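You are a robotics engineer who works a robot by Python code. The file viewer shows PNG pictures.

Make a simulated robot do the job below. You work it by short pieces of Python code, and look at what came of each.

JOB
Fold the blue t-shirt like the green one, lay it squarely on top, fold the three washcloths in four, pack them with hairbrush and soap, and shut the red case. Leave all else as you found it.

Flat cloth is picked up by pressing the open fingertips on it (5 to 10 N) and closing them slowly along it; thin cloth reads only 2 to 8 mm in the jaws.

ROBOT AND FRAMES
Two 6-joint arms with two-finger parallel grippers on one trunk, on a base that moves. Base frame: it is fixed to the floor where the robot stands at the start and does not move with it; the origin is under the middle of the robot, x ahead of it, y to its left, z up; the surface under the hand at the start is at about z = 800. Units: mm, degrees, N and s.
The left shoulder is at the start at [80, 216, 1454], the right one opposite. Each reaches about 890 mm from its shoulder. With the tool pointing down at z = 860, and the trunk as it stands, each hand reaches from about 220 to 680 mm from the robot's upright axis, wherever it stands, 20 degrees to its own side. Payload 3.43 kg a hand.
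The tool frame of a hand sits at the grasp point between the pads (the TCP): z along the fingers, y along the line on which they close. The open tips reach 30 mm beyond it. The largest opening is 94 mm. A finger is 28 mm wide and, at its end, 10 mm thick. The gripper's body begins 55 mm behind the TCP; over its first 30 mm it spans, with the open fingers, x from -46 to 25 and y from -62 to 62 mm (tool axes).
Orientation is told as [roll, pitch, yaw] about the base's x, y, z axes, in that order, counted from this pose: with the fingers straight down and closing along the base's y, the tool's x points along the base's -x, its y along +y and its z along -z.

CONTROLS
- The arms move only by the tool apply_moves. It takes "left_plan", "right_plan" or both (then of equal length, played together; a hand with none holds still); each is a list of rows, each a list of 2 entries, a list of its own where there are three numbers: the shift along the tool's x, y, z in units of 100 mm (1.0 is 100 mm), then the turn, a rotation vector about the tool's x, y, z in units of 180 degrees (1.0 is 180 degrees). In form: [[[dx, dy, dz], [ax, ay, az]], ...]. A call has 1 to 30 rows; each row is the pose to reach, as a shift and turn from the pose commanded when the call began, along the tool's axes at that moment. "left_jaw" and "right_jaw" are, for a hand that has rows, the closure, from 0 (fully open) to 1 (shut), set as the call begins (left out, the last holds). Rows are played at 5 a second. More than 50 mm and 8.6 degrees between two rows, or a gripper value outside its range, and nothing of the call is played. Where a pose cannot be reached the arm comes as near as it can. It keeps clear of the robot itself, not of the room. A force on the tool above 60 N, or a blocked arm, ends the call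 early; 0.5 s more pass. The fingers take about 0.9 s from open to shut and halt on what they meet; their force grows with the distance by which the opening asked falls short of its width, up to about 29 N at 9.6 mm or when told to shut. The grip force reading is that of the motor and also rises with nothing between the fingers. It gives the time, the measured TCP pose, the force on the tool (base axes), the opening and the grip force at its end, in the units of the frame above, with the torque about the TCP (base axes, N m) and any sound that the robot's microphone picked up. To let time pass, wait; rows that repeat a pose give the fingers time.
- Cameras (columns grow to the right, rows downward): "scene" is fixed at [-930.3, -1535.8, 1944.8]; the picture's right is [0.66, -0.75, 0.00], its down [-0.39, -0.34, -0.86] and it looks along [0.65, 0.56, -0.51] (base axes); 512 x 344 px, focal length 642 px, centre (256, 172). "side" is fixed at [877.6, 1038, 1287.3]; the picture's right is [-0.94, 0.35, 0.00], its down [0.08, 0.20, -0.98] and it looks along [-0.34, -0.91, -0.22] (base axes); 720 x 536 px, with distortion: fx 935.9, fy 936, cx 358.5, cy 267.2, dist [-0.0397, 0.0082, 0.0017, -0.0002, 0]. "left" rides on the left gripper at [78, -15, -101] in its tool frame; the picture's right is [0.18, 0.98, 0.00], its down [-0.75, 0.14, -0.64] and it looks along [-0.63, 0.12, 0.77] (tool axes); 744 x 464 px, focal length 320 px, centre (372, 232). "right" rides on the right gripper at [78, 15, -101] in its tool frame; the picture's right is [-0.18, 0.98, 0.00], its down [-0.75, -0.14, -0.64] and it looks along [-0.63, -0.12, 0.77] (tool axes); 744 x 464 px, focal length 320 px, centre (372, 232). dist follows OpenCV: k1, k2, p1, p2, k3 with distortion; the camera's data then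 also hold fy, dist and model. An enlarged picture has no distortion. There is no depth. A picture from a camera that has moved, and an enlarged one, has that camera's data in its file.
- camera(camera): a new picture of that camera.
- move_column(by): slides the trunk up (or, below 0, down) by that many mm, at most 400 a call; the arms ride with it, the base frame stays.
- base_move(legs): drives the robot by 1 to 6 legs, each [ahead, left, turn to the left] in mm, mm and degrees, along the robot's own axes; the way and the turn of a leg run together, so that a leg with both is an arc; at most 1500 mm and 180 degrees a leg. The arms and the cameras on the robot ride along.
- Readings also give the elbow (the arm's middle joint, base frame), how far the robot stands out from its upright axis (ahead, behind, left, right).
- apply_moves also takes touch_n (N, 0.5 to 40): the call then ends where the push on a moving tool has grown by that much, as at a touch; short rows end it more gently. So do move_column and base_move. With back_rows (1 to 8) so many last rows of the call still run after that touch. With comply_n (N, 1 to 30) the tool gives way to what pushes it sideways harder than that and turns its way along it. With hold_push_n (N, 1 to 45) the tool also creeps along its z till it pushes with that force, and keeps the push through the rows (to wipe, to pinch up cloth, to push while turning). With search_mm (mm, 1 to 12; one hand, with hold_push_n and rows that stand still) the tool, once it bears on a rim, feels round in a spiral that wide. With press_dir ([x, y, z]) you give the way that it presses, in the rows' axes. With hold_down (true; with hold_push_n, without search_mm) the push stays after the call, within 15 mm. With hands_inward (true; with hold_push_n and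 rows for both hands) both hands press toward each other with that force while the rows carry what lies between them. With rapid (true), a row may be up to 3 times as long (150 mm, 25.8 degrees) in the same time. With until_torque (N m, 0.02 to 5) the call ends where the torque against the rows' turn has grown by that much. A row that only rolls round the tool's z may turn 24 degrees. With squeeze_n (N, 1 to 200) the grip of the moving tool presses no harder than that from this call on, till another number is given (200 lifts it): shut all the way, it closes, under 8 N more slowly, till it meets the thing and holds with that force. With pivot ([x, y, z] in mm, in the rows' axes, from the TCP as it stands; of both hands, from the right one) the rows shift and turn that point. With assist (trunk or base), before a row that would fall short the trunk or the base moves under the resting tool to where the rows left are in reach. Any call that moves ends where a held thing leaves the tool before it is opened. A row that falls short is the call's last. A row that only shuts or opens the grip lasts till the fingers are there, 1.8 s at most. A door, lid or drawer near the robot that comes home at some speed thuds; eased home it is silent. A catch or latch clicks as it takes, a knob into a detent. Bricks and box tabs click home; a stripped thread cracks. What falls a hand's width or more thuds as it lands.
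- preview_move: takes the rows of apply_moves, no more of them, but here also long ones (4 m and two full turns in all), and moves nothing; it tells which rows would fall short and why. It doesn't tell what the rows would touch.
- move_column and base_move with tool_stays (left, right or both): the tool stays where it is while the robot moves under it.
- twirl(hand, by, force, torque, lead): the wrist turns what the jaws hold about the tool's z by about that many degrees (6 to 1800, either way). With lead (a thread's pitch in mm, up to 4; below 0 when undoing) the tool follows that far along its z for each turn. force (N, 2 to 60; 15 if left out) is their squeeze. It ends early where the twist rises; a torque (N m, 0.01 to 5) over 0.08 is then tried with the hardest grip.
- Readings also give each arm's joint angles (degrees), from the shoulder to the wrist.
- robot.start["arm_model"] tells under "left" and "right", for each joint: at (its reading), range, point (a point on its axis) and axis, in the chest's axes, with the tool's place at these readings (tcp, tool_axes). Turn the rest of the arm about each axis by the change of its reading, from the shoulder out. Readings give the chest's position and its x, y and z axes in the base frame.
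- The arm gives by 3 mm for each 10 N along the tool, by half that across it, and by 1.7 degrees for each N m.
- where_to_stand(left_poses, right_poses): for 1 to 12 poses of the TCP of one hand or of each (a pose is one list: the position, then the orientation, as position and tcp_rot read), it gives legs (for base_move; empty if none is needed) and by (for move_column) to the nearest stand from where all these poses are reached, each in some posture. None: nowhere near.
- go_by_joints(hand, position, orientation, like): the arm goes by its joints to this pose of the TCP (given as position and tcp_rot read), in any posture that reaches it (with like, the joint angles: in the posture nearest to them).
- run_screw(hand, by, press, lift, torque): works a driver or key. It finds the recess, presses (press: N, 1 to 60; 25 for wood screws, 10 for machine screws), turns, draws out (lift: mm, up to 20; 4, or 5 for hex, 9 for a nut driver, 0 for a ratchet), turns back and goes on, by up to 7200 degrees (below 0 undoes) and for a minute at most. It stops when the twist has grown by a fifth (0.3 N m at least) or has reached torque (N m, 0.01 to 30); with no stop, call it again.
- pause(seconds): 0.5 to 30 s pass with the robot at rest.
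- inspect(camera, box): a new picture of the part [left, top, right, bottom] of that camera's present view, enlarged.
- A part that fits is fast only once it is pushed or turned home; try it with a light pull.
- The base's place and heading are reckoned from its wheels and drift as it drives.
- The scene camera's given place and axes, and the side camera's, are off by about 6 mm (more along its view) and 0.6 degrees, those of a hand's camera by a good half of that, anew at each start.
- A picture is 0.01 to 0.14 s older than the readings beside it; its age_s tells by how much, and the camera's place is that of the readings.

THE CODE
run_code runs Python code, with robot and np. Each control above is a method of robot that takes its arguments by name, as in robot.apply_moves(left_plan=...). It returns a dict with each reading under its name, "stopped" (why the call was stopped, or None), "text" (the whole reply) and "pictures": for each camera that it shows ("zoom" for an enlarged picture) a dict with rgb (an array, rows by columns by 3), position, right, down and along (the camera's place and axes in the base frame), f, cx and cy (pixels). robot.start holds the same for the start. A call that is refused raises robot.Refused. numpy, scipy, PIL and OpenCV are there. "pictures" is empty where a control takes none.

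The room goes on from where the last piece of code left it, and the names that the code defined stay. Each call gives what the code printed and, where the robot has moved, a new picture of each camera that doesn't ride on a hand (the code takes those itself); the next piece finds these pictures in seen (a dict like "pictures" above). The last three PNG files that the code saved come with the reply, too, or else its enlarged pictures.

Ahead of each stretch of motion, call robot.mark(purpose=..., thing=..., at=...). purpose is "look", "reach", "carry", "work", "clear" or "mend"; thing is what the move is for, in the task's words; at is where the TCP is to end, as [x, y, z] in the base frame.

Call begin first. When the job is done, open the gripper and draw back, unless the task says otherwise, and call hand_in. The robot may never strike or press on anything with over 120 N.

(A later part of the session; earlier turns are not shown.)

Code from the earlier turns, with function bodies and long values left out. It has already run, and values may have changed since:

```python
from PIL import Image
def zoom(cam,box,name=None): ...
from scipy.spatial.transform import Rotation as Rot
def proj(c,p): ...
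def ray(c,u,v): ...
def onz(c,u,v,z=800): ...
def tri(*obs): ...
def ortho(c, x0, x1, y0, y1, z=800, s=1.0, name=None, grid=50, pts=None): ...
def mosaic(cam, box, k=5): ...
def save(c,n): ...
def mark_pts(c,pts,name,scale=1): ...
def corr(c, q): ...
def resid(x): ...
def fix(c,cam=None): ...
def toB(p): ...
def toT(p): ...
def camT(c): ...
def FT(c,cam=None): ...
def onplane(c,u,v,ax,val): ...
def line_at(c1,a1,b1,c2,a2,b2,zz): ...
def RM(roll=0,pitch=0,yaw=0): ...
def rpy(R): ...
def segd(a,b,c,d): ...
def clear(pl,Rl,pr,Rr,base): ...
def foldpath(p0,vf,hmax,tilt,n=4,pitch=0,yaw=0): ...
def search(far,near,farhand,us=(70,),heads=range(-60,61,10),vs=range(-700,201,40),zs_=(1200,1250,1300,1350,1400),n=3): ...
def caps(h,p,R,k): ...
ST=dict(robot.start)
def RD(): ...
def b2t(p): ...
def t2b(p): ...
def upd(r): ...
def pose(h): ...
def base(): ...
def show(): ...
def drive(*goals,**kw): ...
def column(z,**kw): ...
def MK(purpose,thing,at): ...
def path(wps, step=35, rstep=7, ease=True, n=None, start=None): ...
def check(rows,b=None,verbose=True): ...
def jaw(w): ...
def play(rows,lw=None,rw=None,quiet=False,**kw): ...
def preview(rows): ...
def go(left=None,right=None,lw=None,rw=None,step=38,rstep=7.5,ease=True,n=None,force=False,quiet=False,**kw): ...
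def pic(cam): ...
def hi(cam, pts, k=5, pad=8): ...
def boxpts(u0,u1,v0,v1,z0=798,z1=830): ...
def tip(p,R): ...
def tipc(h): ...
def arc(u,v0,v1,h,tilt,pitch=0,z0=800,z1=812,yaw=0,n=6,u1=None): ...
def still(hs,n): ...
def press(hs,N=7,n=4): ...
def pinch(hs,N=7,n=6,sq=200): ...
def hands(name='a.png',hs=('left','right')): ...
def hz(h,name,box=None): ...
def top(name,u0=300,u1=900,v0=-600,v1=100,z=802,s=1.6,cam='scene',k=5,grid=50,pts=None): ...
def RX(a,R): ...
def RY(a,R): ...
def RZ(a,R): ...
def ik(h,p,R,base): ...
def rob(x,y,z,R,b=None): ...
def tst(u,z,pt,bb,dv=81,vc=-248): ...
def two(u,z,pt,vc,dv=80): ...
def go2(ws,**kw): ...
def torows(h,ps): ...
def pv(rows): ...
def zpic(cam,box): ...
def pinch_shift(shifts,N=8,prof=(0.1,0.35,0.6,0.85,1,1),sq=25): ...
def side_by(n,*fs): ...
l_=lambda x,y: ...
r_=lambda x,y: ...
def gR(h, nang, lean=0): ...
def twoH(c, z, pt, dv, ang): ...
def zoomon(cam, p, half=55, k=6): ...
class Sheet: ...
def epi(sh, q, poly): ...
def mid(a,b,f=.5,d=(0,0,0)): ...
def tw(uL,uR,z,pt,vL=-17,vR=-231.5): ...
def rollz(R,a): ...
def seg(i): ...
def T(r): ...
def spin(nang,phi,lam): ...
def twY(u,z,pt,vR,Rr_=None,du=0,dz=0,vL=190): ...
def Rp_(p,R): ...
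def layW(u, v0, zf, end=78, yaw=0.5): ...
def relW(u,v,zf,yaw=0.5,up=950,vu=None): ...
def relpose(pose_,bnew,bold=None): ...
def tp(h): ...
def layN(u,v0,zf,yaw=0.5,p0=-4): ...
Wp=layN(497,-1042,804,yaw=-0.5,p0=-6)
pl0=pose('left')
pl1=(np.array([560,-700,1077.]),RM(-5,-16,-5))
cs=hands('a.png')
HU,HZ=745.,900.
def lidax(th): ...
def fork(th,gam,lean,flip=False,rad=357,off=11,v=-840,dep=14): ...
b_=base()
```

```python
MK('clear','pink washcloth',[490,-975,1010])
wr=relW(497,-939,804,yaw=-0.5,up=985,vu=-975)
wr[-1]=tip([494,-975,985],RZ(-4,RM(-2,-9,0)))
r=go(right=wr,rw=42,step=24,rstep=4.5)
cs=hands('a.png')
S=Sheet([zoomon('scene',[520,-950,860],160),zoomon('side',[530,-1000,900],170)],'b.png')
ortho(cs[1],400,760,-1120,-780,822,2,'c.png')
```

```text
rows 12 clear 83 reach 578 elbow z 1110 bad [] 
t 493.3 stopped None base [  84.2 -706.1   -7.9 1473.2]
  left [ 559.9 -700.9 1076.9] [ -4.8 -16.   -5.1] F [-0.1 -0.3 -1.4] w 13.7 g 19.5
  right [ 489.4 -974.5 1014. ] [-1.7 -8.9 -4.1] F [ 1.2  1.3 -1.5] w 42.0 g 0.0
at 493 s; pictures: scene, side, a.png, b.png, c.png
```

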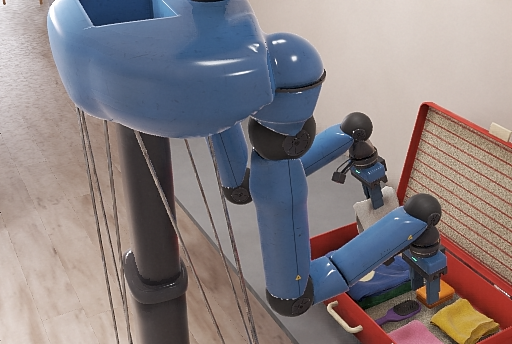

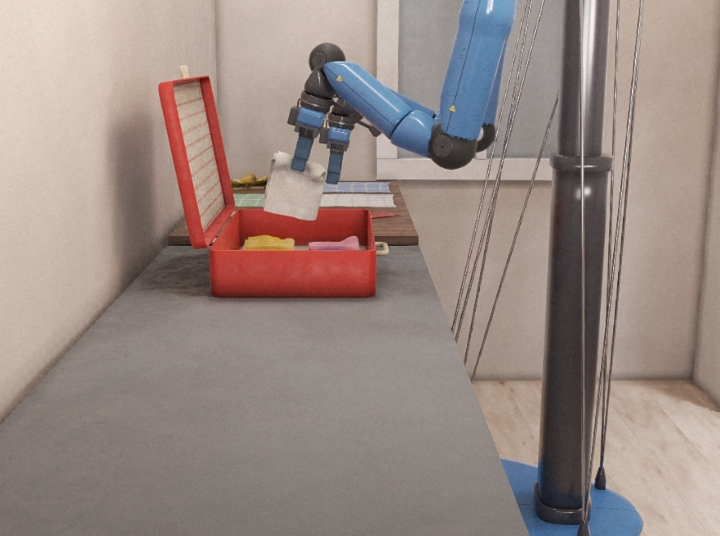

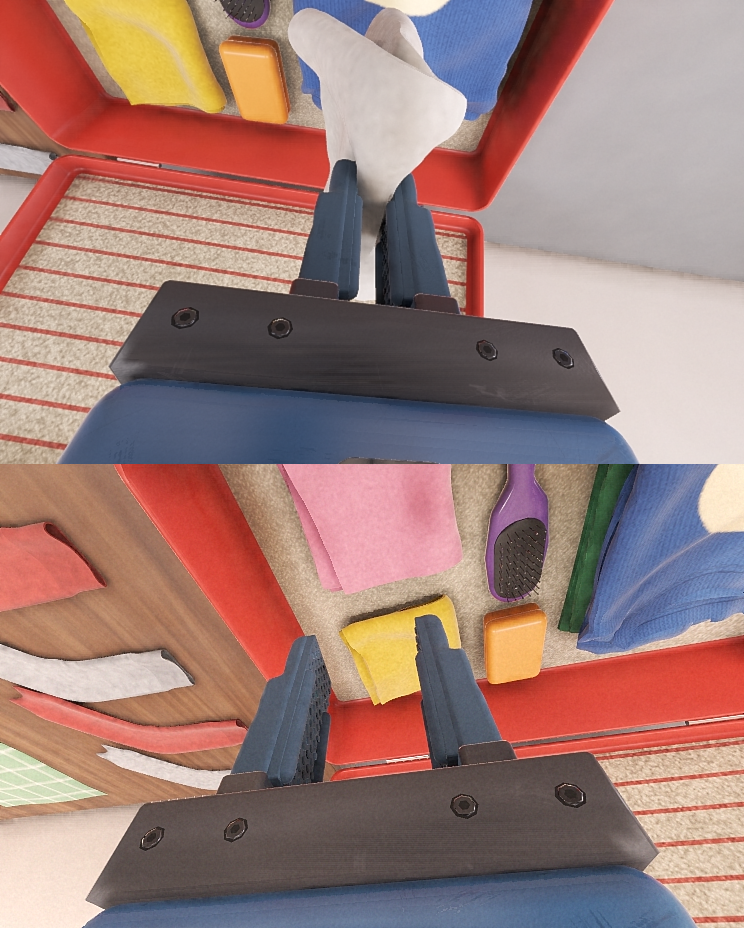

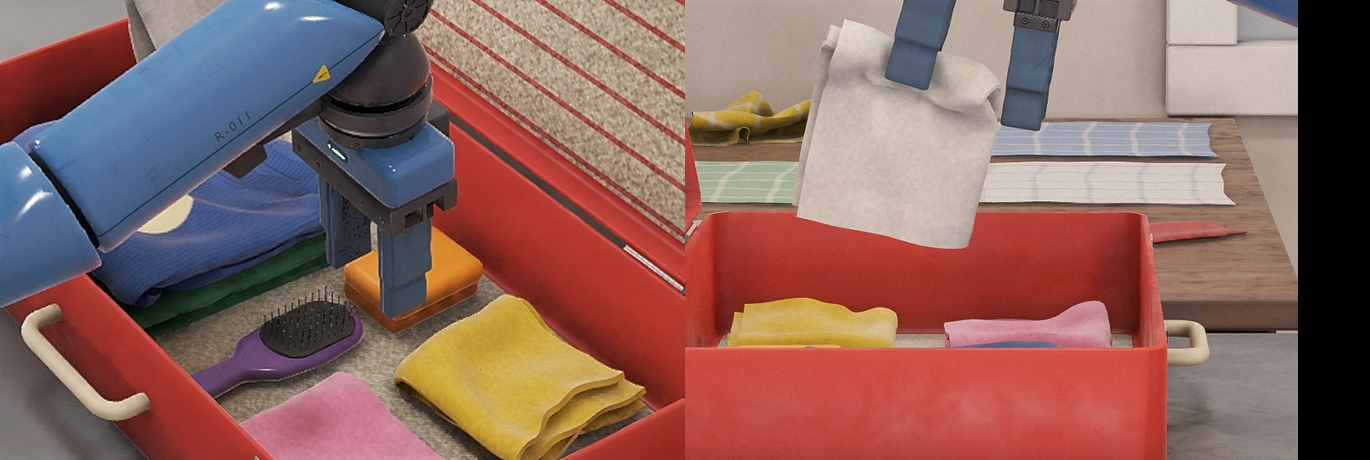

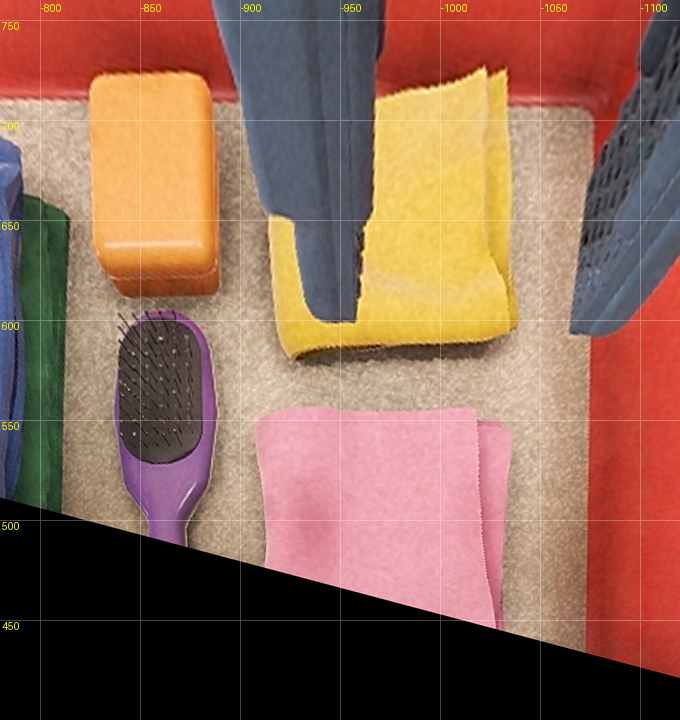

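```python
zf=824;v0=-1024;uw=495;yw=-0.5
Ww=[tip([uw+8,v0+60,zf+205],RZ(yw,RM(-10,-7,0))),tip([uw,v0+2,zf+132],RZ(yw,RM(-20,-1,0))),tip([uw,v0+4,zf+104],RZ(yw,RM(-25,0,0))),tip([uw,v0+30,zf+86],RZ(yw,RM(-30,0,0))),tip([uw,v0+62,zf+60],RZ(yw,RM(-32,0,0))),tip([uw,v0+85,zf+36],RZ(yw,RM(-30,0,0))),tip([uw,v0+95,zf+22],RZ(yw,RM(-28,0,0)))]
park=tip([590,-1165,1110],RZ(-35,RM(22,-22,0)))
print(park[0],park[1].round(2),ik('right',*park,base()))
pl=pose('left');pr=pose('right')
lw_=[mid(pl,Ww[0],.3),Ww[0],Ww[1]]
rw_=[mid(pr,park,.5,(0,-10,0)),mid(pr,park,.92),park]
rows=path({'left':lw_,'right':rw_},38,7.5)
print(check(rows));pv(rows)
for i in range(len(rows['left'])):
    print(rows['left'][i][0].round(),rows['right'][i][0].round(),ik('right',*rows['right'][i],base())['W'].round())
```

```text
[  575.01857219 -1168.22919761  1135.79009701] [[-0.76  0.42  0.5 ]
 [ 0.53  0.84  0.11]
 [-0.37  0.35 -0.86]] {'ok': True, 'why': [], 'q': array([ -30.,   19.,  109.,   24., -106.,   -4.]), 'S': array([ 133.45430192, -930.67735816, 1473.2       ]), 'E': array([  256.77630349, -1025.06841585,  1143.77071752]), 'W': array([  472.64548215, -1190.29538132,  1312.02242654]), 'd': np.float64(456.54176685518684)}
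rows 12 clear 65 reach 608 elbow z 1111 bad [] 
(np.float64(65.15134780882113), [])
every row is in reach
[ 558. -709. 1076.] [ 496. -993. 1024.] [ 460. -988. 1226.]
[ 553. -729. 1075.] [  510. -1027.  1043.] [  464. -1028.  1243.]
[ 548. -752. 1073.] [  522. -1057.  1060.] [  466. -1064.  1257.]
[ 542. -778. 1071.] [  532. -1081.  1075.] [  466. -1093.  1268.]
[ 534. -809. 1070.] [  541. -1100.  1087.] [  469. -1114.  1279.]
[ 524. -848. 1068.] [  549. -1116.  1099.] [  471. -1133.  1288.]
[ 514. -888. 1066.] [  557. -1131.  1110.] [  473. -1149.  1296.]
[ 505. -926. 1063.] [  563. -1143.  1119.] [  473. -1162.  1302.]
[ 500. -958. 1059.] [  568. -1152.  1126.] [  472. -1173.  1306.]
[ 497. -982. 1040.] [  572. -1160.  1131.] [  473. -1182.  1309.]
[  495. -1003.  1004.] [  574. -1166.  1135.] [  473. -1188.  1312.]
[  495. -1012.   984.] [  575. -1168.  1136.] [  473. -1190.  1312.]
at 493 s; pictures: scene, side
```

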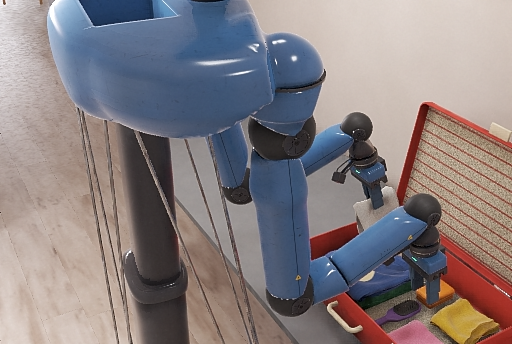

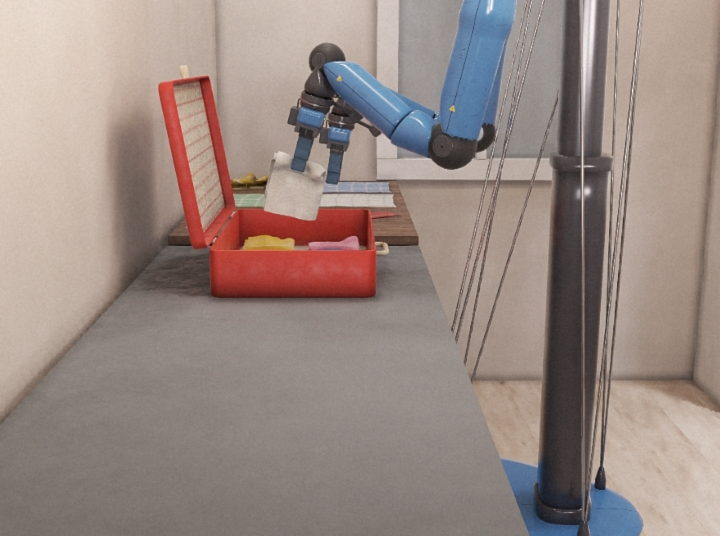

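```python
MK('carry','white washcloth',[495,-915,872])
r=play(rows)
cs=hands('a.png')
S=Sheet([zoomon('scene',[520,-950,900],160),zoomon('side',[530,-1000,900],170)],'b.png')
ortho(cs[0],400,760,-1120,-780,824,2,'c.png')
```

```text
t 496.8 stopped None base [  84.3 -706.    -7.9 1473.2]
  left [  493.9 -1011.7   985. ] [-20.   -1.2  -0.5] F [ 0.1  0.6 -1.4] w 13.9 g 20.3
  right [  574.9 -1167.2  1135. ] [ 21.8 -21.9 -34.8] F [ 0.7 -0.1  0.1] w 42.0 g 0.0
at 497 s; pictures: scene, side, a.png, b.png, c.png
```

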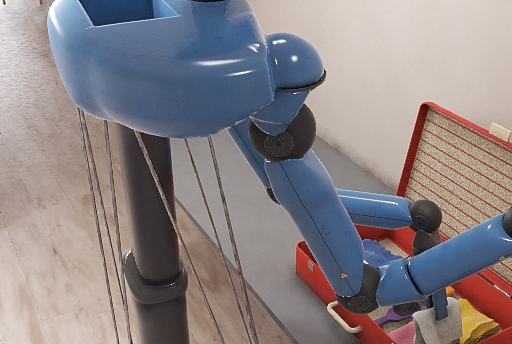

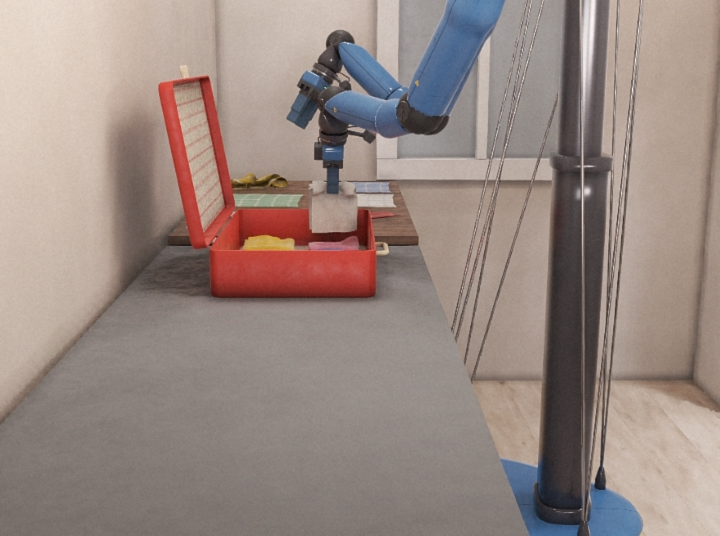

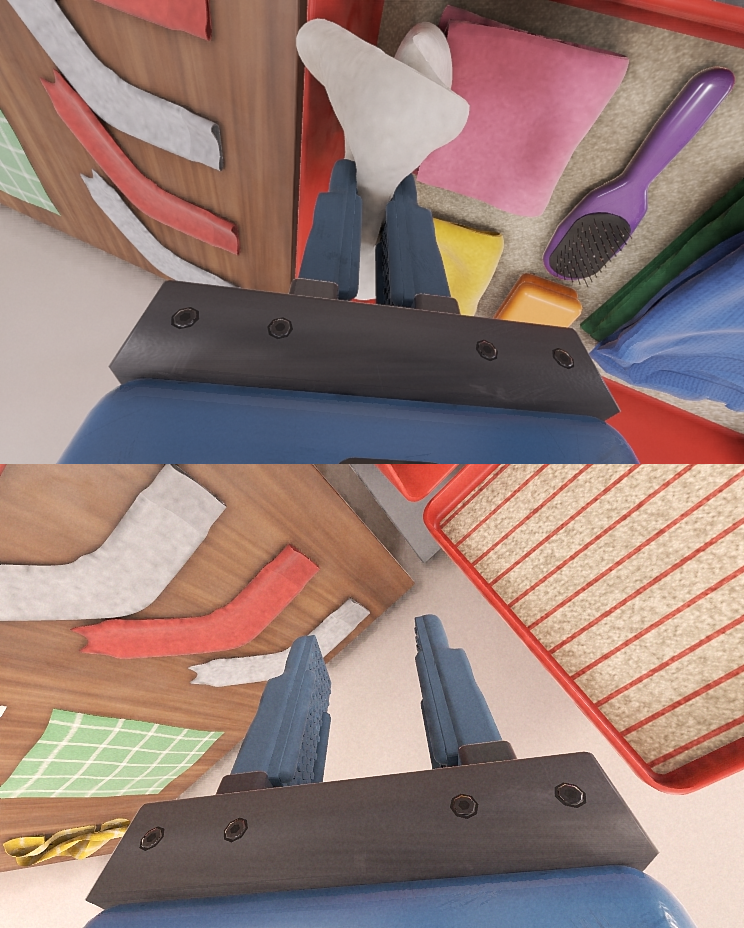

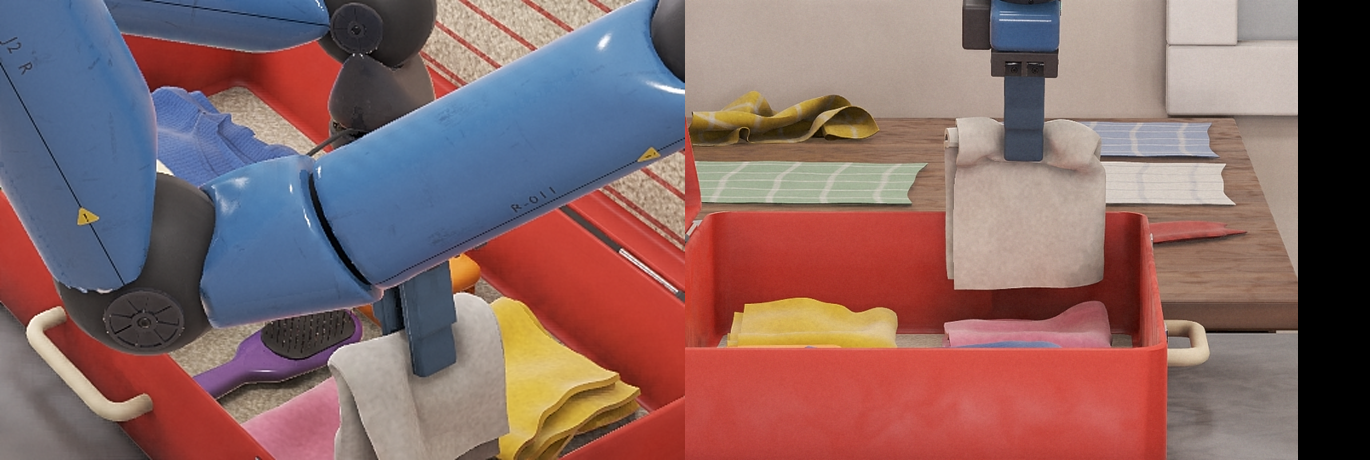

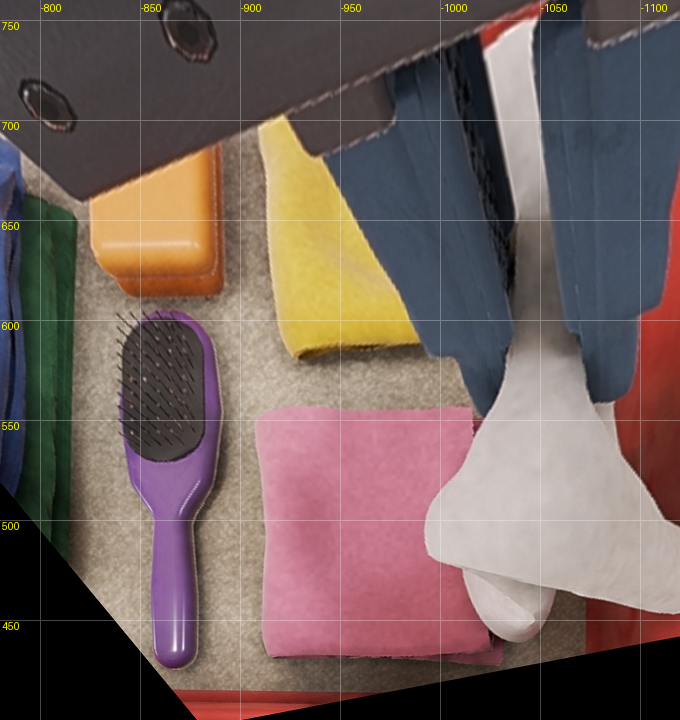

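```python
uw=497
W2=[tip([uw,-1018,zf+107],RZ(yw,RM(-27,0,0))),tip([uw,-990,zf+88],RZ(yw,RM(-32,0,0))),tip([uw,-958,zf+62],RZ(yw,RM(-33,0,0))),tip([uw,-936,zf+37],RZ(yw,RM(-30,0,0))),tip([uw,-927,zf+22],RZ(yw,RM(-28,0,0)))]
r=go(left=W2,step=19)
cs=hands('a.png',('left',))
S=Sheet([zoomon('scene',[520,-950,860],160),zoomon('side',[530,-1000,900],170)],'b.png')
ortho(cs[0],400,760,-1120,-780,842,2,'c.png')
```

```text
rows 10 clear 88 reach 609 elbow z 1132 bad [] 
t 499.3 stopped None base [  84.3 -706.    -7.9 1473.2]
  left [ 496.9 -912.9  872.6] [-28.3   0.   -0.6] F [-0.1 -0.6 -1.1] w 13.9 g 19.7
  right [  575.2 -1167.5  1135.4] [ 21.8 -21.9 -34.8] F [ 0.7  0.  -0.4] w 42.0 g 0.0
at 499 s; pictures: scene, side, a.png, b.png, c.png
```

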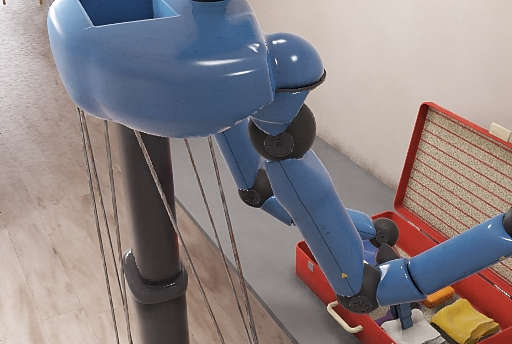

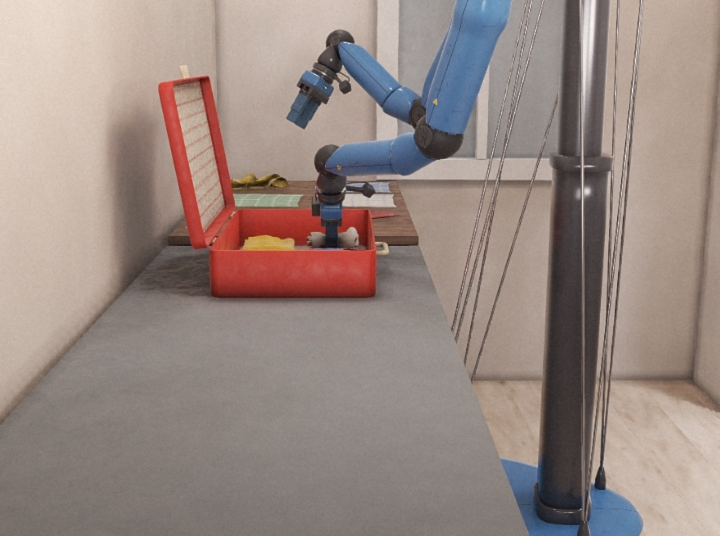

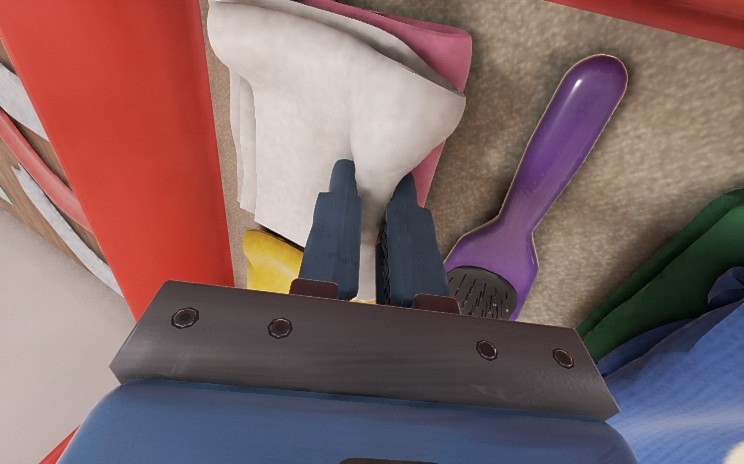

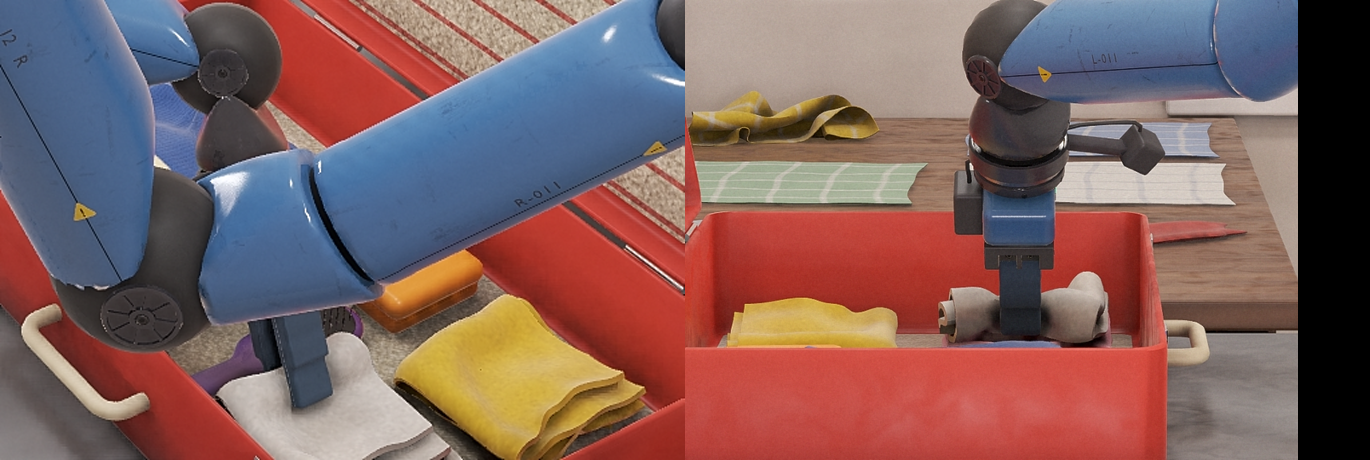

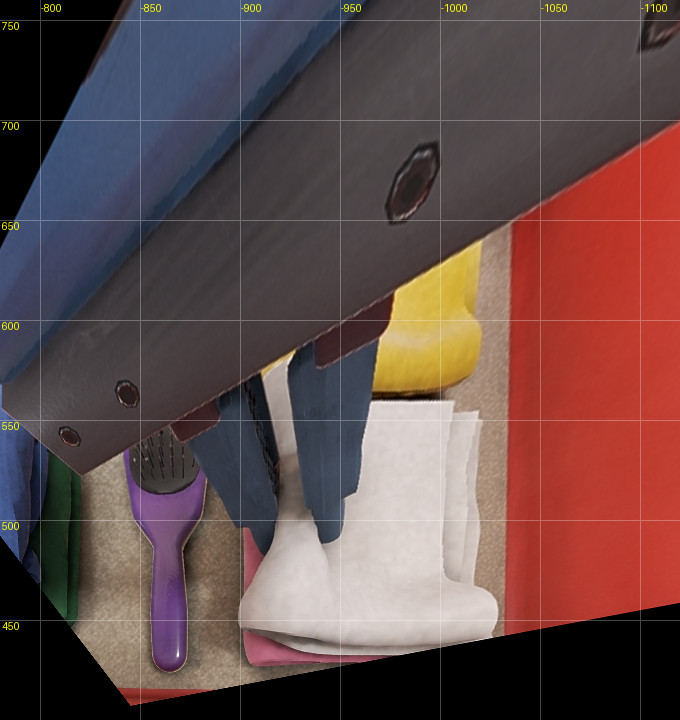

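```python
MK('clear','white washcloth',[470,-870,1040])
wl=relW(497,-927,825,yaw=-0.5)
wl[-1]=tip([478,-872,1010],RZ(-1,RM(-5,-3,0)))
r=go(left=wl,lw=44,step=26,rstep=4.5)
cs=hands('a.png',('left',))
S=Sheet([zoomon('scene',[520,-950,860],160),zoomon('side',[530,-1000,900],170)],'b.png')
ortho(cs[0],400,760,-1120,-560,842,1.8,'c.png')
```

```text
rows 12 clear 116 reach 616 elbow z 1134 bad [] 
t 502.2 stopped None base [  84.1 -706.    -7.9 1473.2]
  left [ 476.9 -869.8 1040.3] [-4.8 -2.7 -1.1] F [ 0.8 -0.4 -1.4] w 43.9 g 0.1
  right [  575.2 -1167.5  1135.4] [ 21.8 -21.9 -34.8] F [ 0.7  0.2 -0.2] w 42.0 g 0.0
at 502 s; pictures: scene, side, a.png, b.png, c.png
```

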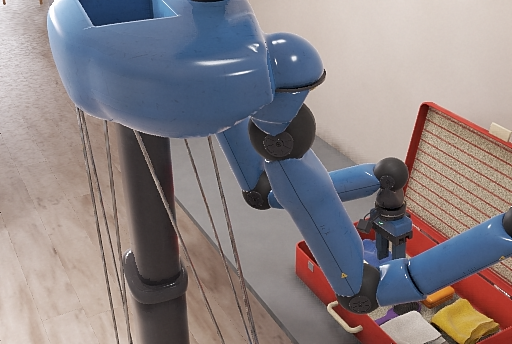

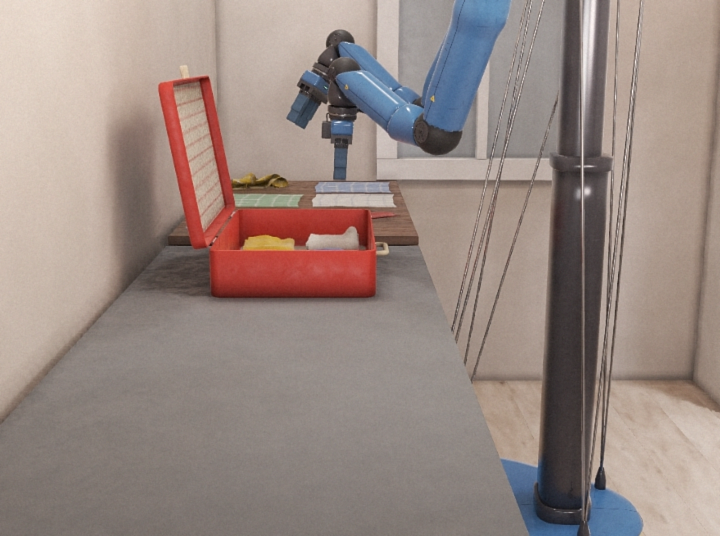

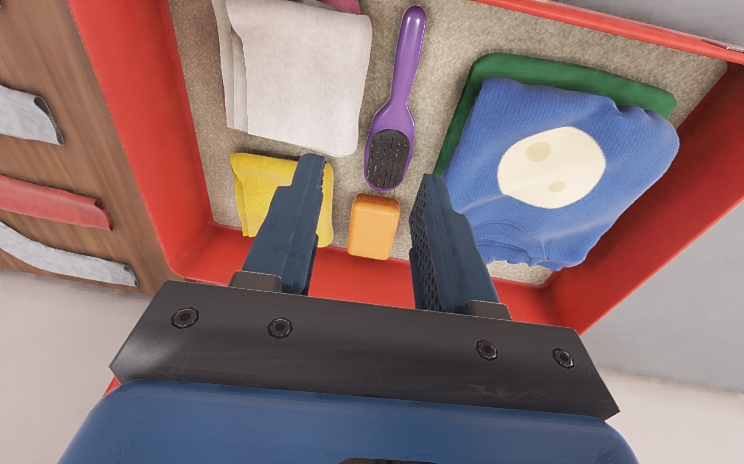

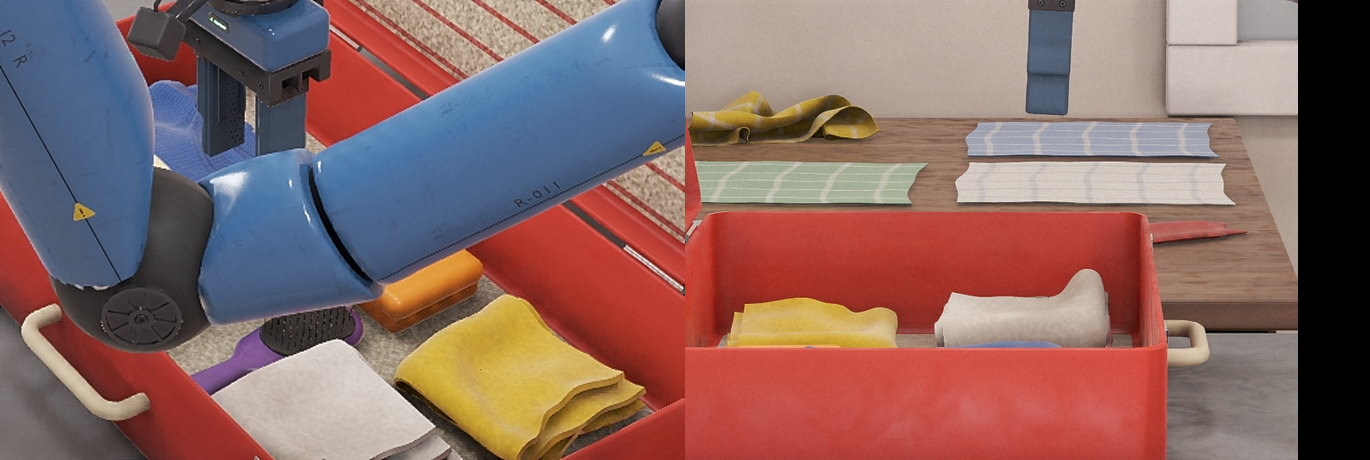

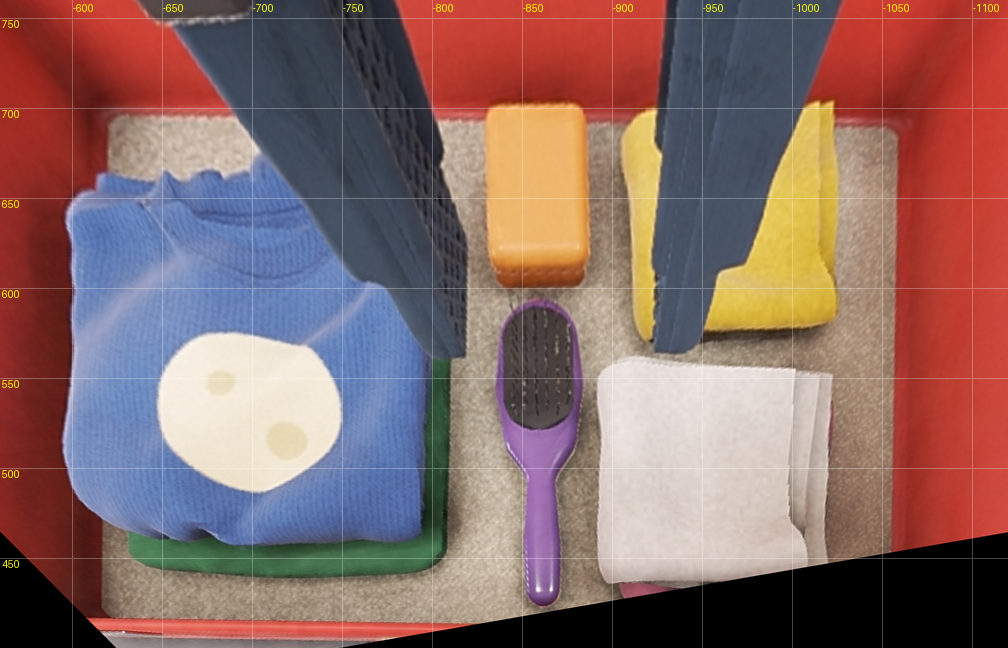

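```python
c1=zoomon('scene',[822,-835,1240],60);c2=zoomon('side',[815,-780,1235],75)
S=Sheet([c1,c2],'a.png')
c3=zoomon('side',[745,-600,900],70);c4=zoomon('side',[400,-700,870],70)
S2=Sheet([c3,c4],'b.png')
c5=zoomon('scene',[400,-740,870],130)
Image.fromarray(c5['rgb']).resize((c5['rgb'].shape[1]*2,920)).save('c.png')
print(c1['rgb'].shape,c2['rgb'].shape,c2['position'],c1['position'])
print([m for m in dir(S) if not m.startswith('_')])
```

```text
(460, 685, 3) (460, 613, 3) [ 475.90217614 1272.2658262  1286.20434834] [ -357.91862496 -1761.28424385  1947.83621461]
['H', 'W', 'cs', 'curve', 'off', 'tri']
at 502 s; pictures: a.png, b.png, c.png
```

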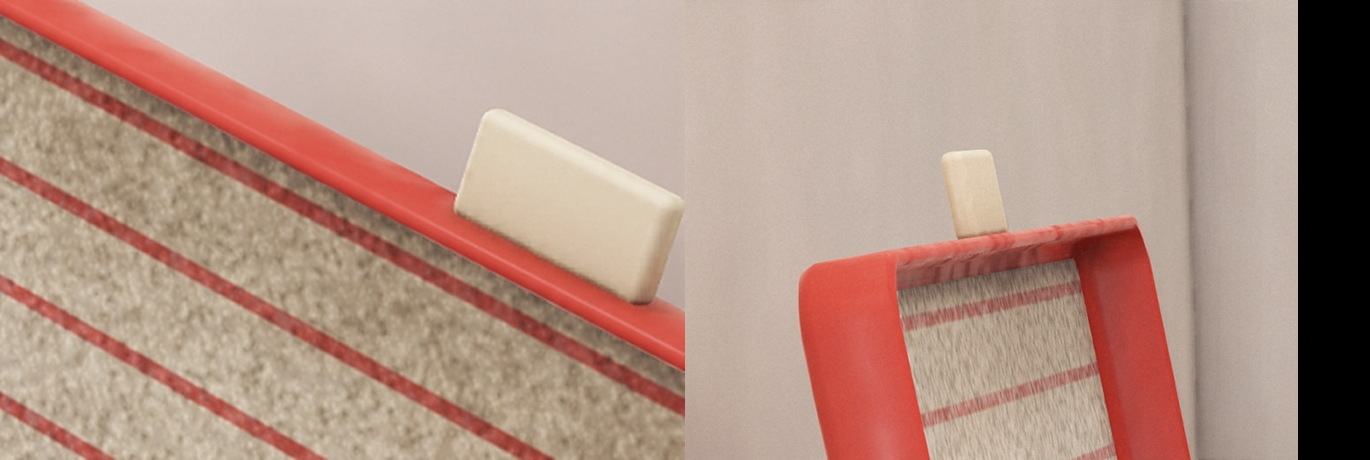

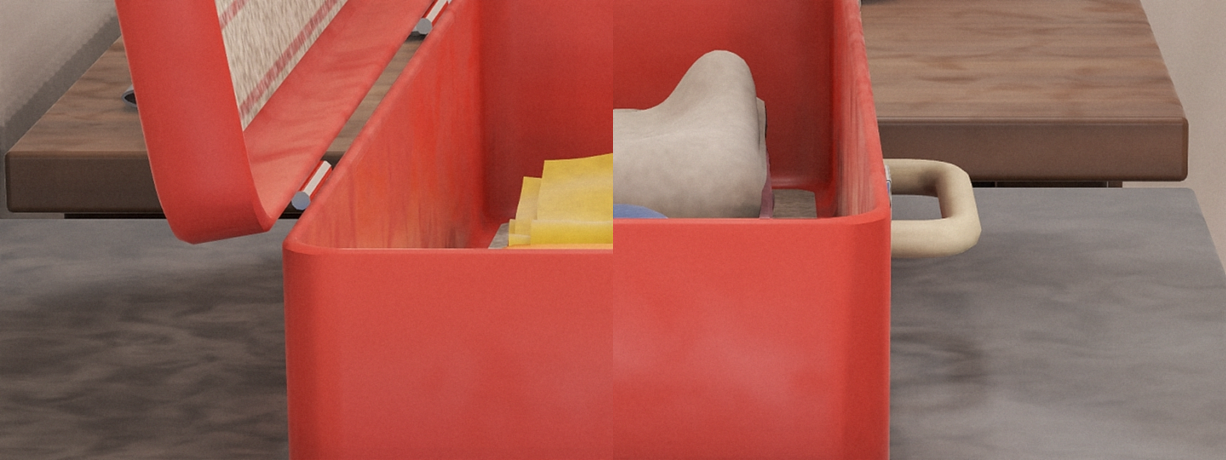

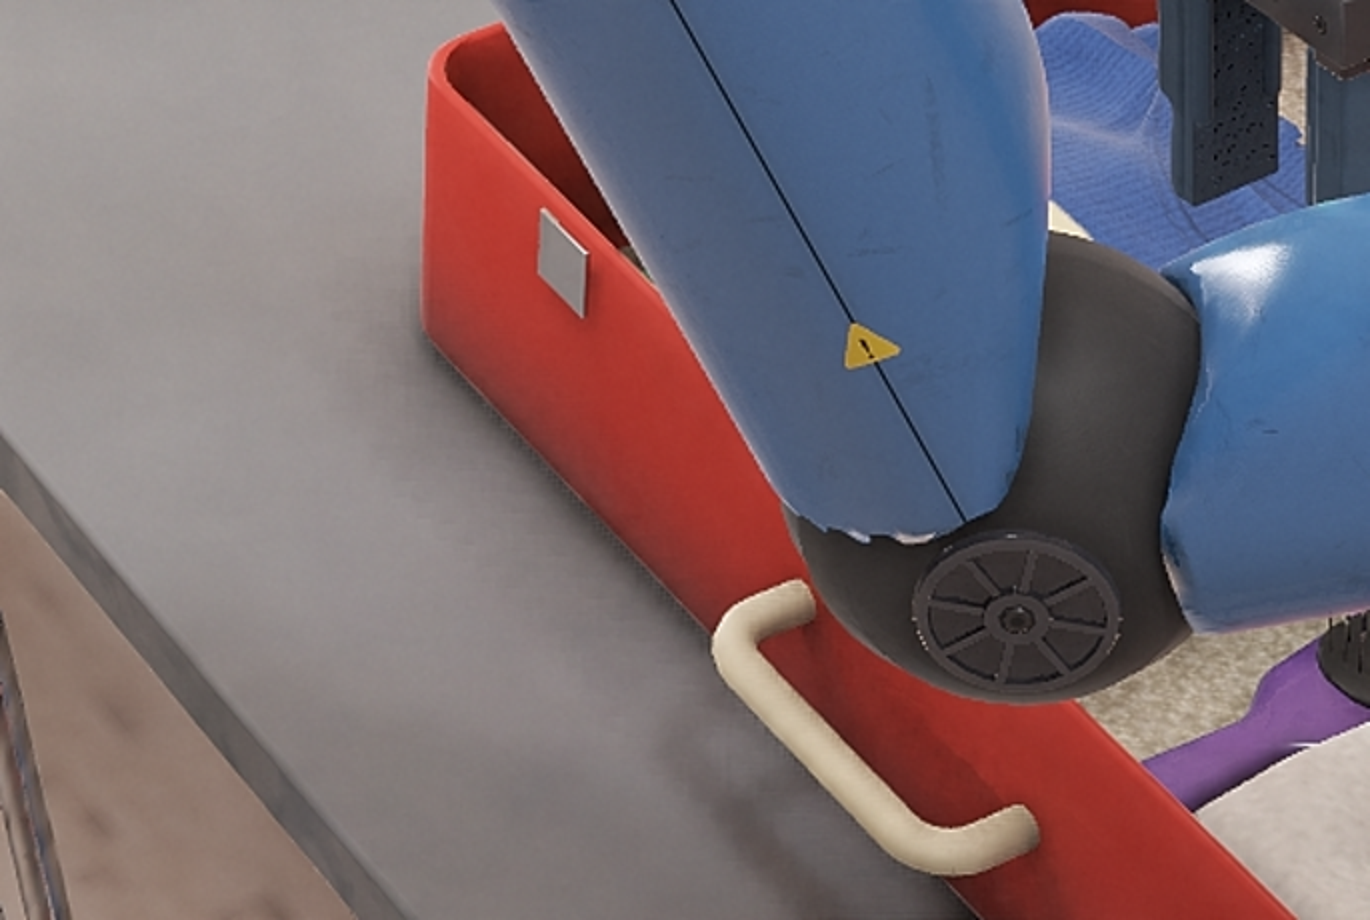

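```python
for nm,x,y in(('LB',(455,211),(977,236)),('LT',(487,112),(960,152)),('RT',(668,207),(991,150)),('RB',(640,305),(1008,231))):
    print(nm,S.tri(x,y))
print('outer LT',onplane(c2,942-685,153,1,-805),'outer LB',onplane(c2,957-685,238,1,-805))
print('hinge L',onplane(c3,301,200,1,-650),'hinge R',onplane(c3,423,26,1,-972))
print('lid rim left top',onplane(c2,893-685,253,1,-580),'lid back left top',onplane(c2,800-685,266,1,-585),'rim right top',onplane(c2,1138-685,217,1,-1092))
print('lid rim left bottom',onplane(c3,272,230,1,-585),'case back left top',onplane(c3,285,243,1,-585),'case front left top',onplane(c4,889-613,212,1,-590))
print('handle near',onplane(c4,981-613,238,1,-788),onplane(c4,940-613,219,1,-788),onplane(c4,940-613,256,1,-788),'far',onplane(c4,968-613,178,1,-895))
print('white bulge',onplane(c4,722-613,51,1,-1010))
c5b=dict(c5);print('handle posts',onplane(c5,800/2,600/2,2,858),onplane(c5,1025/2,825/2,2,858),onplane(c5,735/2,648/2,2,858),onplane(c5,945/2,850/2,2,858))
# hand camera view of hinge and rims
cl=cs[0]
print(onz(cl,556,352,898),onz(cl,178,283,898))
for h in('left','right'):
    print(h,pose(h)[0].round(1))
```

```text
LB (array([ 824.8, -805.4, 1233. ]), [1.4, 1.4])
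LT (array([ 829.2, -805.6, 1259.3]), [1.6, 1.6])
RT (array([ 828.5, -863.2, 1258.9]), [2.0, 2.0])
RB (array([ 824.4, -864.2, 1233.3]), [1.3, 1.3])
outer LT [ 835.7 -805.  1260.4] outer LB [ 831.9 -805.  1233.5]
hinge L [ 754.  -650.   899.4] hinge R [ 754.5 -972.   898.9]
lid rim left top [ 811.9 -580.  1234.9] lid back left top [ 839.8 -585.  1231. ] rim right top [  814.3 -1092.   1234.1]
lid rim left bottom [ 753.6 -585.   903.2] case back left top [ 749.8 -585.   899.2] case front left top [ 413.1 -590.   898.5]
handle near [ 376.9 -788.   848.8] [ 390.1 -788.   855. ] [ 390.  -788.   842.9] far [ 376.3 -895.   846.7]
white bulge [  458.3 -1010.    869. ]
handle posts [ 402.9 -791.9  858. ] [ 403.5 -890.8  858. ] [ 376.7 -798.7  858. ] [ 380.2 -887.8  858. ]
[ 759.06626247 -582.94940665  898.        ] [  752.1505874 -1089.4548811   898.       ]
left [ 476.9 -869.8 1040.3]
right [  575.2 -1167.5  1135.4]
at 502 s; pictures: none, as the robot has not moved
```

```python
HG=np.array([747.3,-837,899.]);RH=Rot.from_euler('z',-0.9,degrees=True).as_matrix()
def fork(th,lean=0,gam=50,rad=365,off=15.3,dv=-4,dep=14,back=0,HG_=None):
    rr,nn=lidax(th);vv=np.array([0,1.,0]);g=np.radians(gam)
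    z=-np.cos(g)*rr+np.sin(g)*vv;x=np.sin(g)*rr+np.cos(g)*vv;y=np.cross(z,x)
    R=RH@Rot.from_rotvec(-x*np.radians(lean)).as_matrix()@np.stack([x,y,z],1)
    c=(HG if HG_ is None else HG_)+RH@(rad*rr+off*nn+dv*vv)
    return (c-(30-dep+back)*R[:,2],R)
LN=17
g0=fork(100,LN);pre=fork(100,LN,back=55);print(g0[0].round(),g0[1].round(2),ik('right',*g0,base()))
pr=pose('right');pl=pose('left')
lp=tip([520,-420,1075],RM(0,-15,0))
m1=mid(pr,pre,.45,(-5,-10,35));m2=mid(pr,pre,.82,(-8,-8,22))
rows=path({'left':[mid(pl,lp,.5,(0,0,12)),mid(pl,lp,.88),lp],'right':[m1,m2,pre]},40,7.5)
print(check(rows));pv(rows)
for i in range(len(rows['left'])):
    k=ik('right',*rows['right'][i],base());print(rows['left'][i][0].round(),rows['right'][i][0].round(),k['q'],int(k['d']))
arc_=[fork(t,np.interp(t,[76,100],[0,LN])) for t in np.linspace(100,0,21)]
print(check({'right':arc_,'left':[lp]*21}))
pv({'right':[m1,pre,g0]+arc_[1:],'left':[lp]*23})
```

```text
[ 823. -854. 1266.] [[ 0.14  0.97  0.19]
 [ 0.64 -0.24  0.73]
 [ 0.75  0.02 -0.66]] {'ok': True, 'why': [], 'q': array([   1.,   63.,   44.,   49.,  -95., -107.]), 'S': array([ 133.42042812, -930.58327009, 1473.2       ]), 'E': array([ 470.88818565, -968.4494013 , 1341.58195892]), 'W': array([  783.09598562, -1003.48119695,  1400.80317917]), 'd': np.float64(657.7489927157062)}
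rows 14 clear 129 reach 650 elbow z 1109 bad [(1, 'left', ['q6'], array([ -39.,   12.,  109.,    0., -115.,   46.])), (1, 'right', ['q6'], array([ -25.,   26.,  107.,   24., -114.,  -19.]))] [(13, 'left', ['q6'], array([  25.,   -2.,  136.,   -5., -119.,  -14.]))]
(np.float64(128.94308744287943), [(1, 'left', ['q6'], array([ -39.,   12.,  109.,    0., -115.,   46.])), (1, 'right', ['q6'], array([ -25.,   26.,  107.,   24., -114.,  -19.])), (2, 'left', ['q6'], array([ -35.,    9.,  115.,    1., -117.,   42.])), (2, 'right', ['q6'], array([ -22.,   30.,  104.,   25., -117.,  -29.])), (3, 'left', ['q6'], array([ -31.,    6.,  121.,    1., -119.,   37.])), (3, 'right', ['q6'], array([ -20.,   34.,  101.,   26., -120.,  -38.])), (4, 'left', ['q6'], array([ -26.,    3.,  125.,    2., -120.,   32.])), (4, 'right', ['q6'], array([ -17.,   38.,   97.,   29., -122.,  -47.])), (5, 'left', ['q6'], array([ -21.,    1.,  129.,    2., -121.,   27.])), (5, 'right', ['q6'], array([ -15.,   42.,   93.,   31., -123.,  -56.])), (6, 'left', ['q6'], array([ -15.,   -2.,  132.,    2., -121.,   21.])), (6, 'right', ['q6'], array([ -13.,   45.,   88.,   34., -123.,  -65.])), (7, 'left', ['q6'], array([  -8.,   -3.,  134.,    1., -121.,   15.])), (7, 'right', ['q6'], array([ -12.,   48.,   84.,   37., -122.,  -74.])), (8, 'left', ['q6'], array([  -0.,   -4.,  136.,    0., -120.,    8.])), (8, 'right', ['q6'], array([ -10.,   51.,   79.,   40., -120.,  -82.])), (9, 'left', ['q6'], array([   7.,   -5.,  137.,   -1., -119.,    1.])), (9, 'right', ['q6'], array([  -8.,   54.,   74.,   42., -118.,  -90.])), (10, 'left', ['q6'], array([  14.,   -4.,  137.,   -2., -119.,   -4.])), (10, 'right', ['q6'], array([  -7.,   56.,   68.,   45., -114.,  -96.])), (11, 'left', ['q6'], array([  19.,   -4.,  136.,   -3.,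 -119.,   -9.])), (12, 'left', ['q6'], array([  23.,   -3.,  136.,   -5., -119.,  -13.])), (13, 'left', ['q6'], array([  25.,   -2.,  136.,   -5., -119.,  -14.]))])
left hand would fall short: row 3, 4, 5, 6, 7, 8, 9, 10, 11, 12, 13, 14 (row 3: joint 5 at its end (1 is at the shoulder); short by 30.0 mm and 1.0 degrees; no clear posture reaches the last pose from here; it does with the base -100.0 mm ahead and 0.0 to the left; it does with the tool turned by [14.0, -5.0, 4.0] degrees about the base axes; with assist the robot looks for a place from which the rows are in reach)
right hand would fall short: row 3, 4, 5, 6, 7, 8, 9, 10, 11, 12, 13, 14 (row 3: joint 5 at its end (1 is at the shoulder); short by 19.0 mm and 4.0 degrees; another posture of the arm reaches the last pose; with assist the robot looks for a place from which the rows are in reach)
[ 478. -850. 1045.] [  584. -1159.  1147.] [ -28.   22.  108.   24. -109.   -9.] 459
[ 481. -812. 1055.] [  600. -1141.  1169.] [ -25.   26.  107.   24. -114.  -19.] 466
[ 484. -774. 1063.] [  617. -1122.  1189.] [ -22.   30.  104.   25. -117.  -29.] 477
[ 487. -736. 1071.] [  634. -1103.  1208.] [ -20.   34.  101.   26. -120.  -38.] 491
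[ 490. -699. 1077.] [  652. -1083.  1224.] [ -17.   38.   97.   29. -122.  -47.] 506
[ 493. -661. 1082.] [  669. -1063.  1240.] [ -15.   42.   93.   31. -123.  -56.] 523
[ 496. -624. 1086.] [  686. -1043.  1253.] [ -13.   45.   88.   34. -123.  -65.] 540
[ 499. -585. 1089.] [  703. -1022.  1265.] [ -12.   48.   84.   37. -122.  -74.] 557
[ 502. -547. 1091.] [  721. -1001.  1277.] [ -10.   51.   79.   40. -120.  -82.] 573
[ 505. -511. 1093.] [ 739. -979. 1286.] [  -8.   54.   74.   42. -118.  -90.] 589
[ 508. -479. 1096.] [ 758. -956. 1293.] [  -7.   56.   68.   45. -114.  -96.] 606
[ 510. -453. 1099.] [ 778. -932. 1298.] [  -5.   59.   61.   47. -110. -102.] 623
[ 511. -430. 1102.] [ 800. -907. 1301.] [  -3.   62.   53.   49. -104. -107.] 640
[ 512. -420. 1104.] [ 812. -894. 1302.] [  -2.   64.   49.   50. -101. -109.] 650
rows 21 clear 299 reach 658 elbow z 1109 bad [(0, 'left', ['q6'], array([  25.,   -2.,  136.,   -5., -119.,  -14.])), (1, 'left', ['q6'], array([  25.,   -2.,  136.,   -5., -119.,  -14.]))] [(20, 'left', ['q6'], array([  25.,   -2.,  136.,   -5., -119.,  -14.]))]
(np.float64(298.57969900054593), [(0, 'left', ['q6'], array([  25.,   -2.,  136.,   -5., -119.,  -14.])), (1, 'left', ['q6'], array([  25.,   -2.,  136.,   -5., -119.,  -14.])), (2, 'left', ['q6'], array([  25.,   -2.,  136.,   -5., -119.,  -14.])), (3, 'left', ['q6'], array([  25.,   -2.,  136.,   -5., -119.,  -14.])), (4, 'left', ['q6'], array([  25.,   -2.,  136.,   -5., -119.,  -14.])), (5, 'left', ['q6'], array([  25.,   -2.,  136.,   -5., -119.,  -14.])), (6, 'left', ['q6'], array([  25.,   -2.,  136.,   -5., -119.,  -14.])), (7, 'left', ['q6'], array([  25.,   -2.,  136.,   -5., -119.,  -14.])), (8, 'left', ['q6'], array([  25.,   -2.,  136.,   -5., -119.,  -14.])), (9, 'left', ['q6'],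 array([  25.,   -2.,  136.,   -5., -119.,  -14.])), (10, 'left', ['q6'], array([  25.,   -2.,  136.,   -5., -119.,  -14.])), (11, 'left', ['q6'], array([  25.,   -2.,  136.,   -5., -119.,  -14.])), (12, 'left', ['q6'], array([  25.,   -2.,  136.,   -5., -119.,  -14.])), (13, 'left', ['q6'], array([  25.,   -2.,  136.,   -5., -119.,  -14.])), (14, 'left', ['q6'], array([  25.,   -2.,  136.,   -5., -119.,  -14.])), (15, 'left', ['q6'], array([  25.,   -2.,  136.,   -5., -119.,  -14.])), (16, 'left', ['q6'], array([  25.,   -2.,  136.,   -5., -119.,  -14.])), (17, 'left', ['q6'], array([  25.,   -2.,  136.,   -5., -119.,  -14.])), (18, 'left', ['q6'], array([  25.,   -2.,  136.,   -5., -119.,  -14.])), (19, 'left', ['q6'], array([  25.,   -2.,  136.,   -5., -119.,  -14.])), (20, 'left', ['q6'], array([  25.,   -2.,  136.,   -5., -119.,  -14.]))])
left hand would fall short: row 1, 2, 3, 4, 5, 6, 7, 8, 9, 10, 11, 12, 13, 14, 15, 16, 17, 18, 19, 20, 21, 22, 23 (row 1: joint 5 at its end (1 is at the shoulder); short by 354.0 mm and 10.0 degrees; no clear posture reaches the last pose from here; it does with the base -100.0 mm ahead and 0.0 to the left; it does with the tool turned by [14.0, -5.0, 4.0] degrees about the base axes; with assist the robot looks for a place from which the rows are in reach)
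right hand would fall short: row 1, 2, 3, 4, 5, 6, 7, 8, 9, 19, 20, 21, 22, 23 (row 1: joint 5 at its end (1 is at the shoulder); short by 119.0 mm and 26.0 degrees; the last pose is in reach with the trunk moved by -800.0 mm; with assist the robot looks for a place from which the rows are in reach)
at 502 s; pictures: scene, side
```

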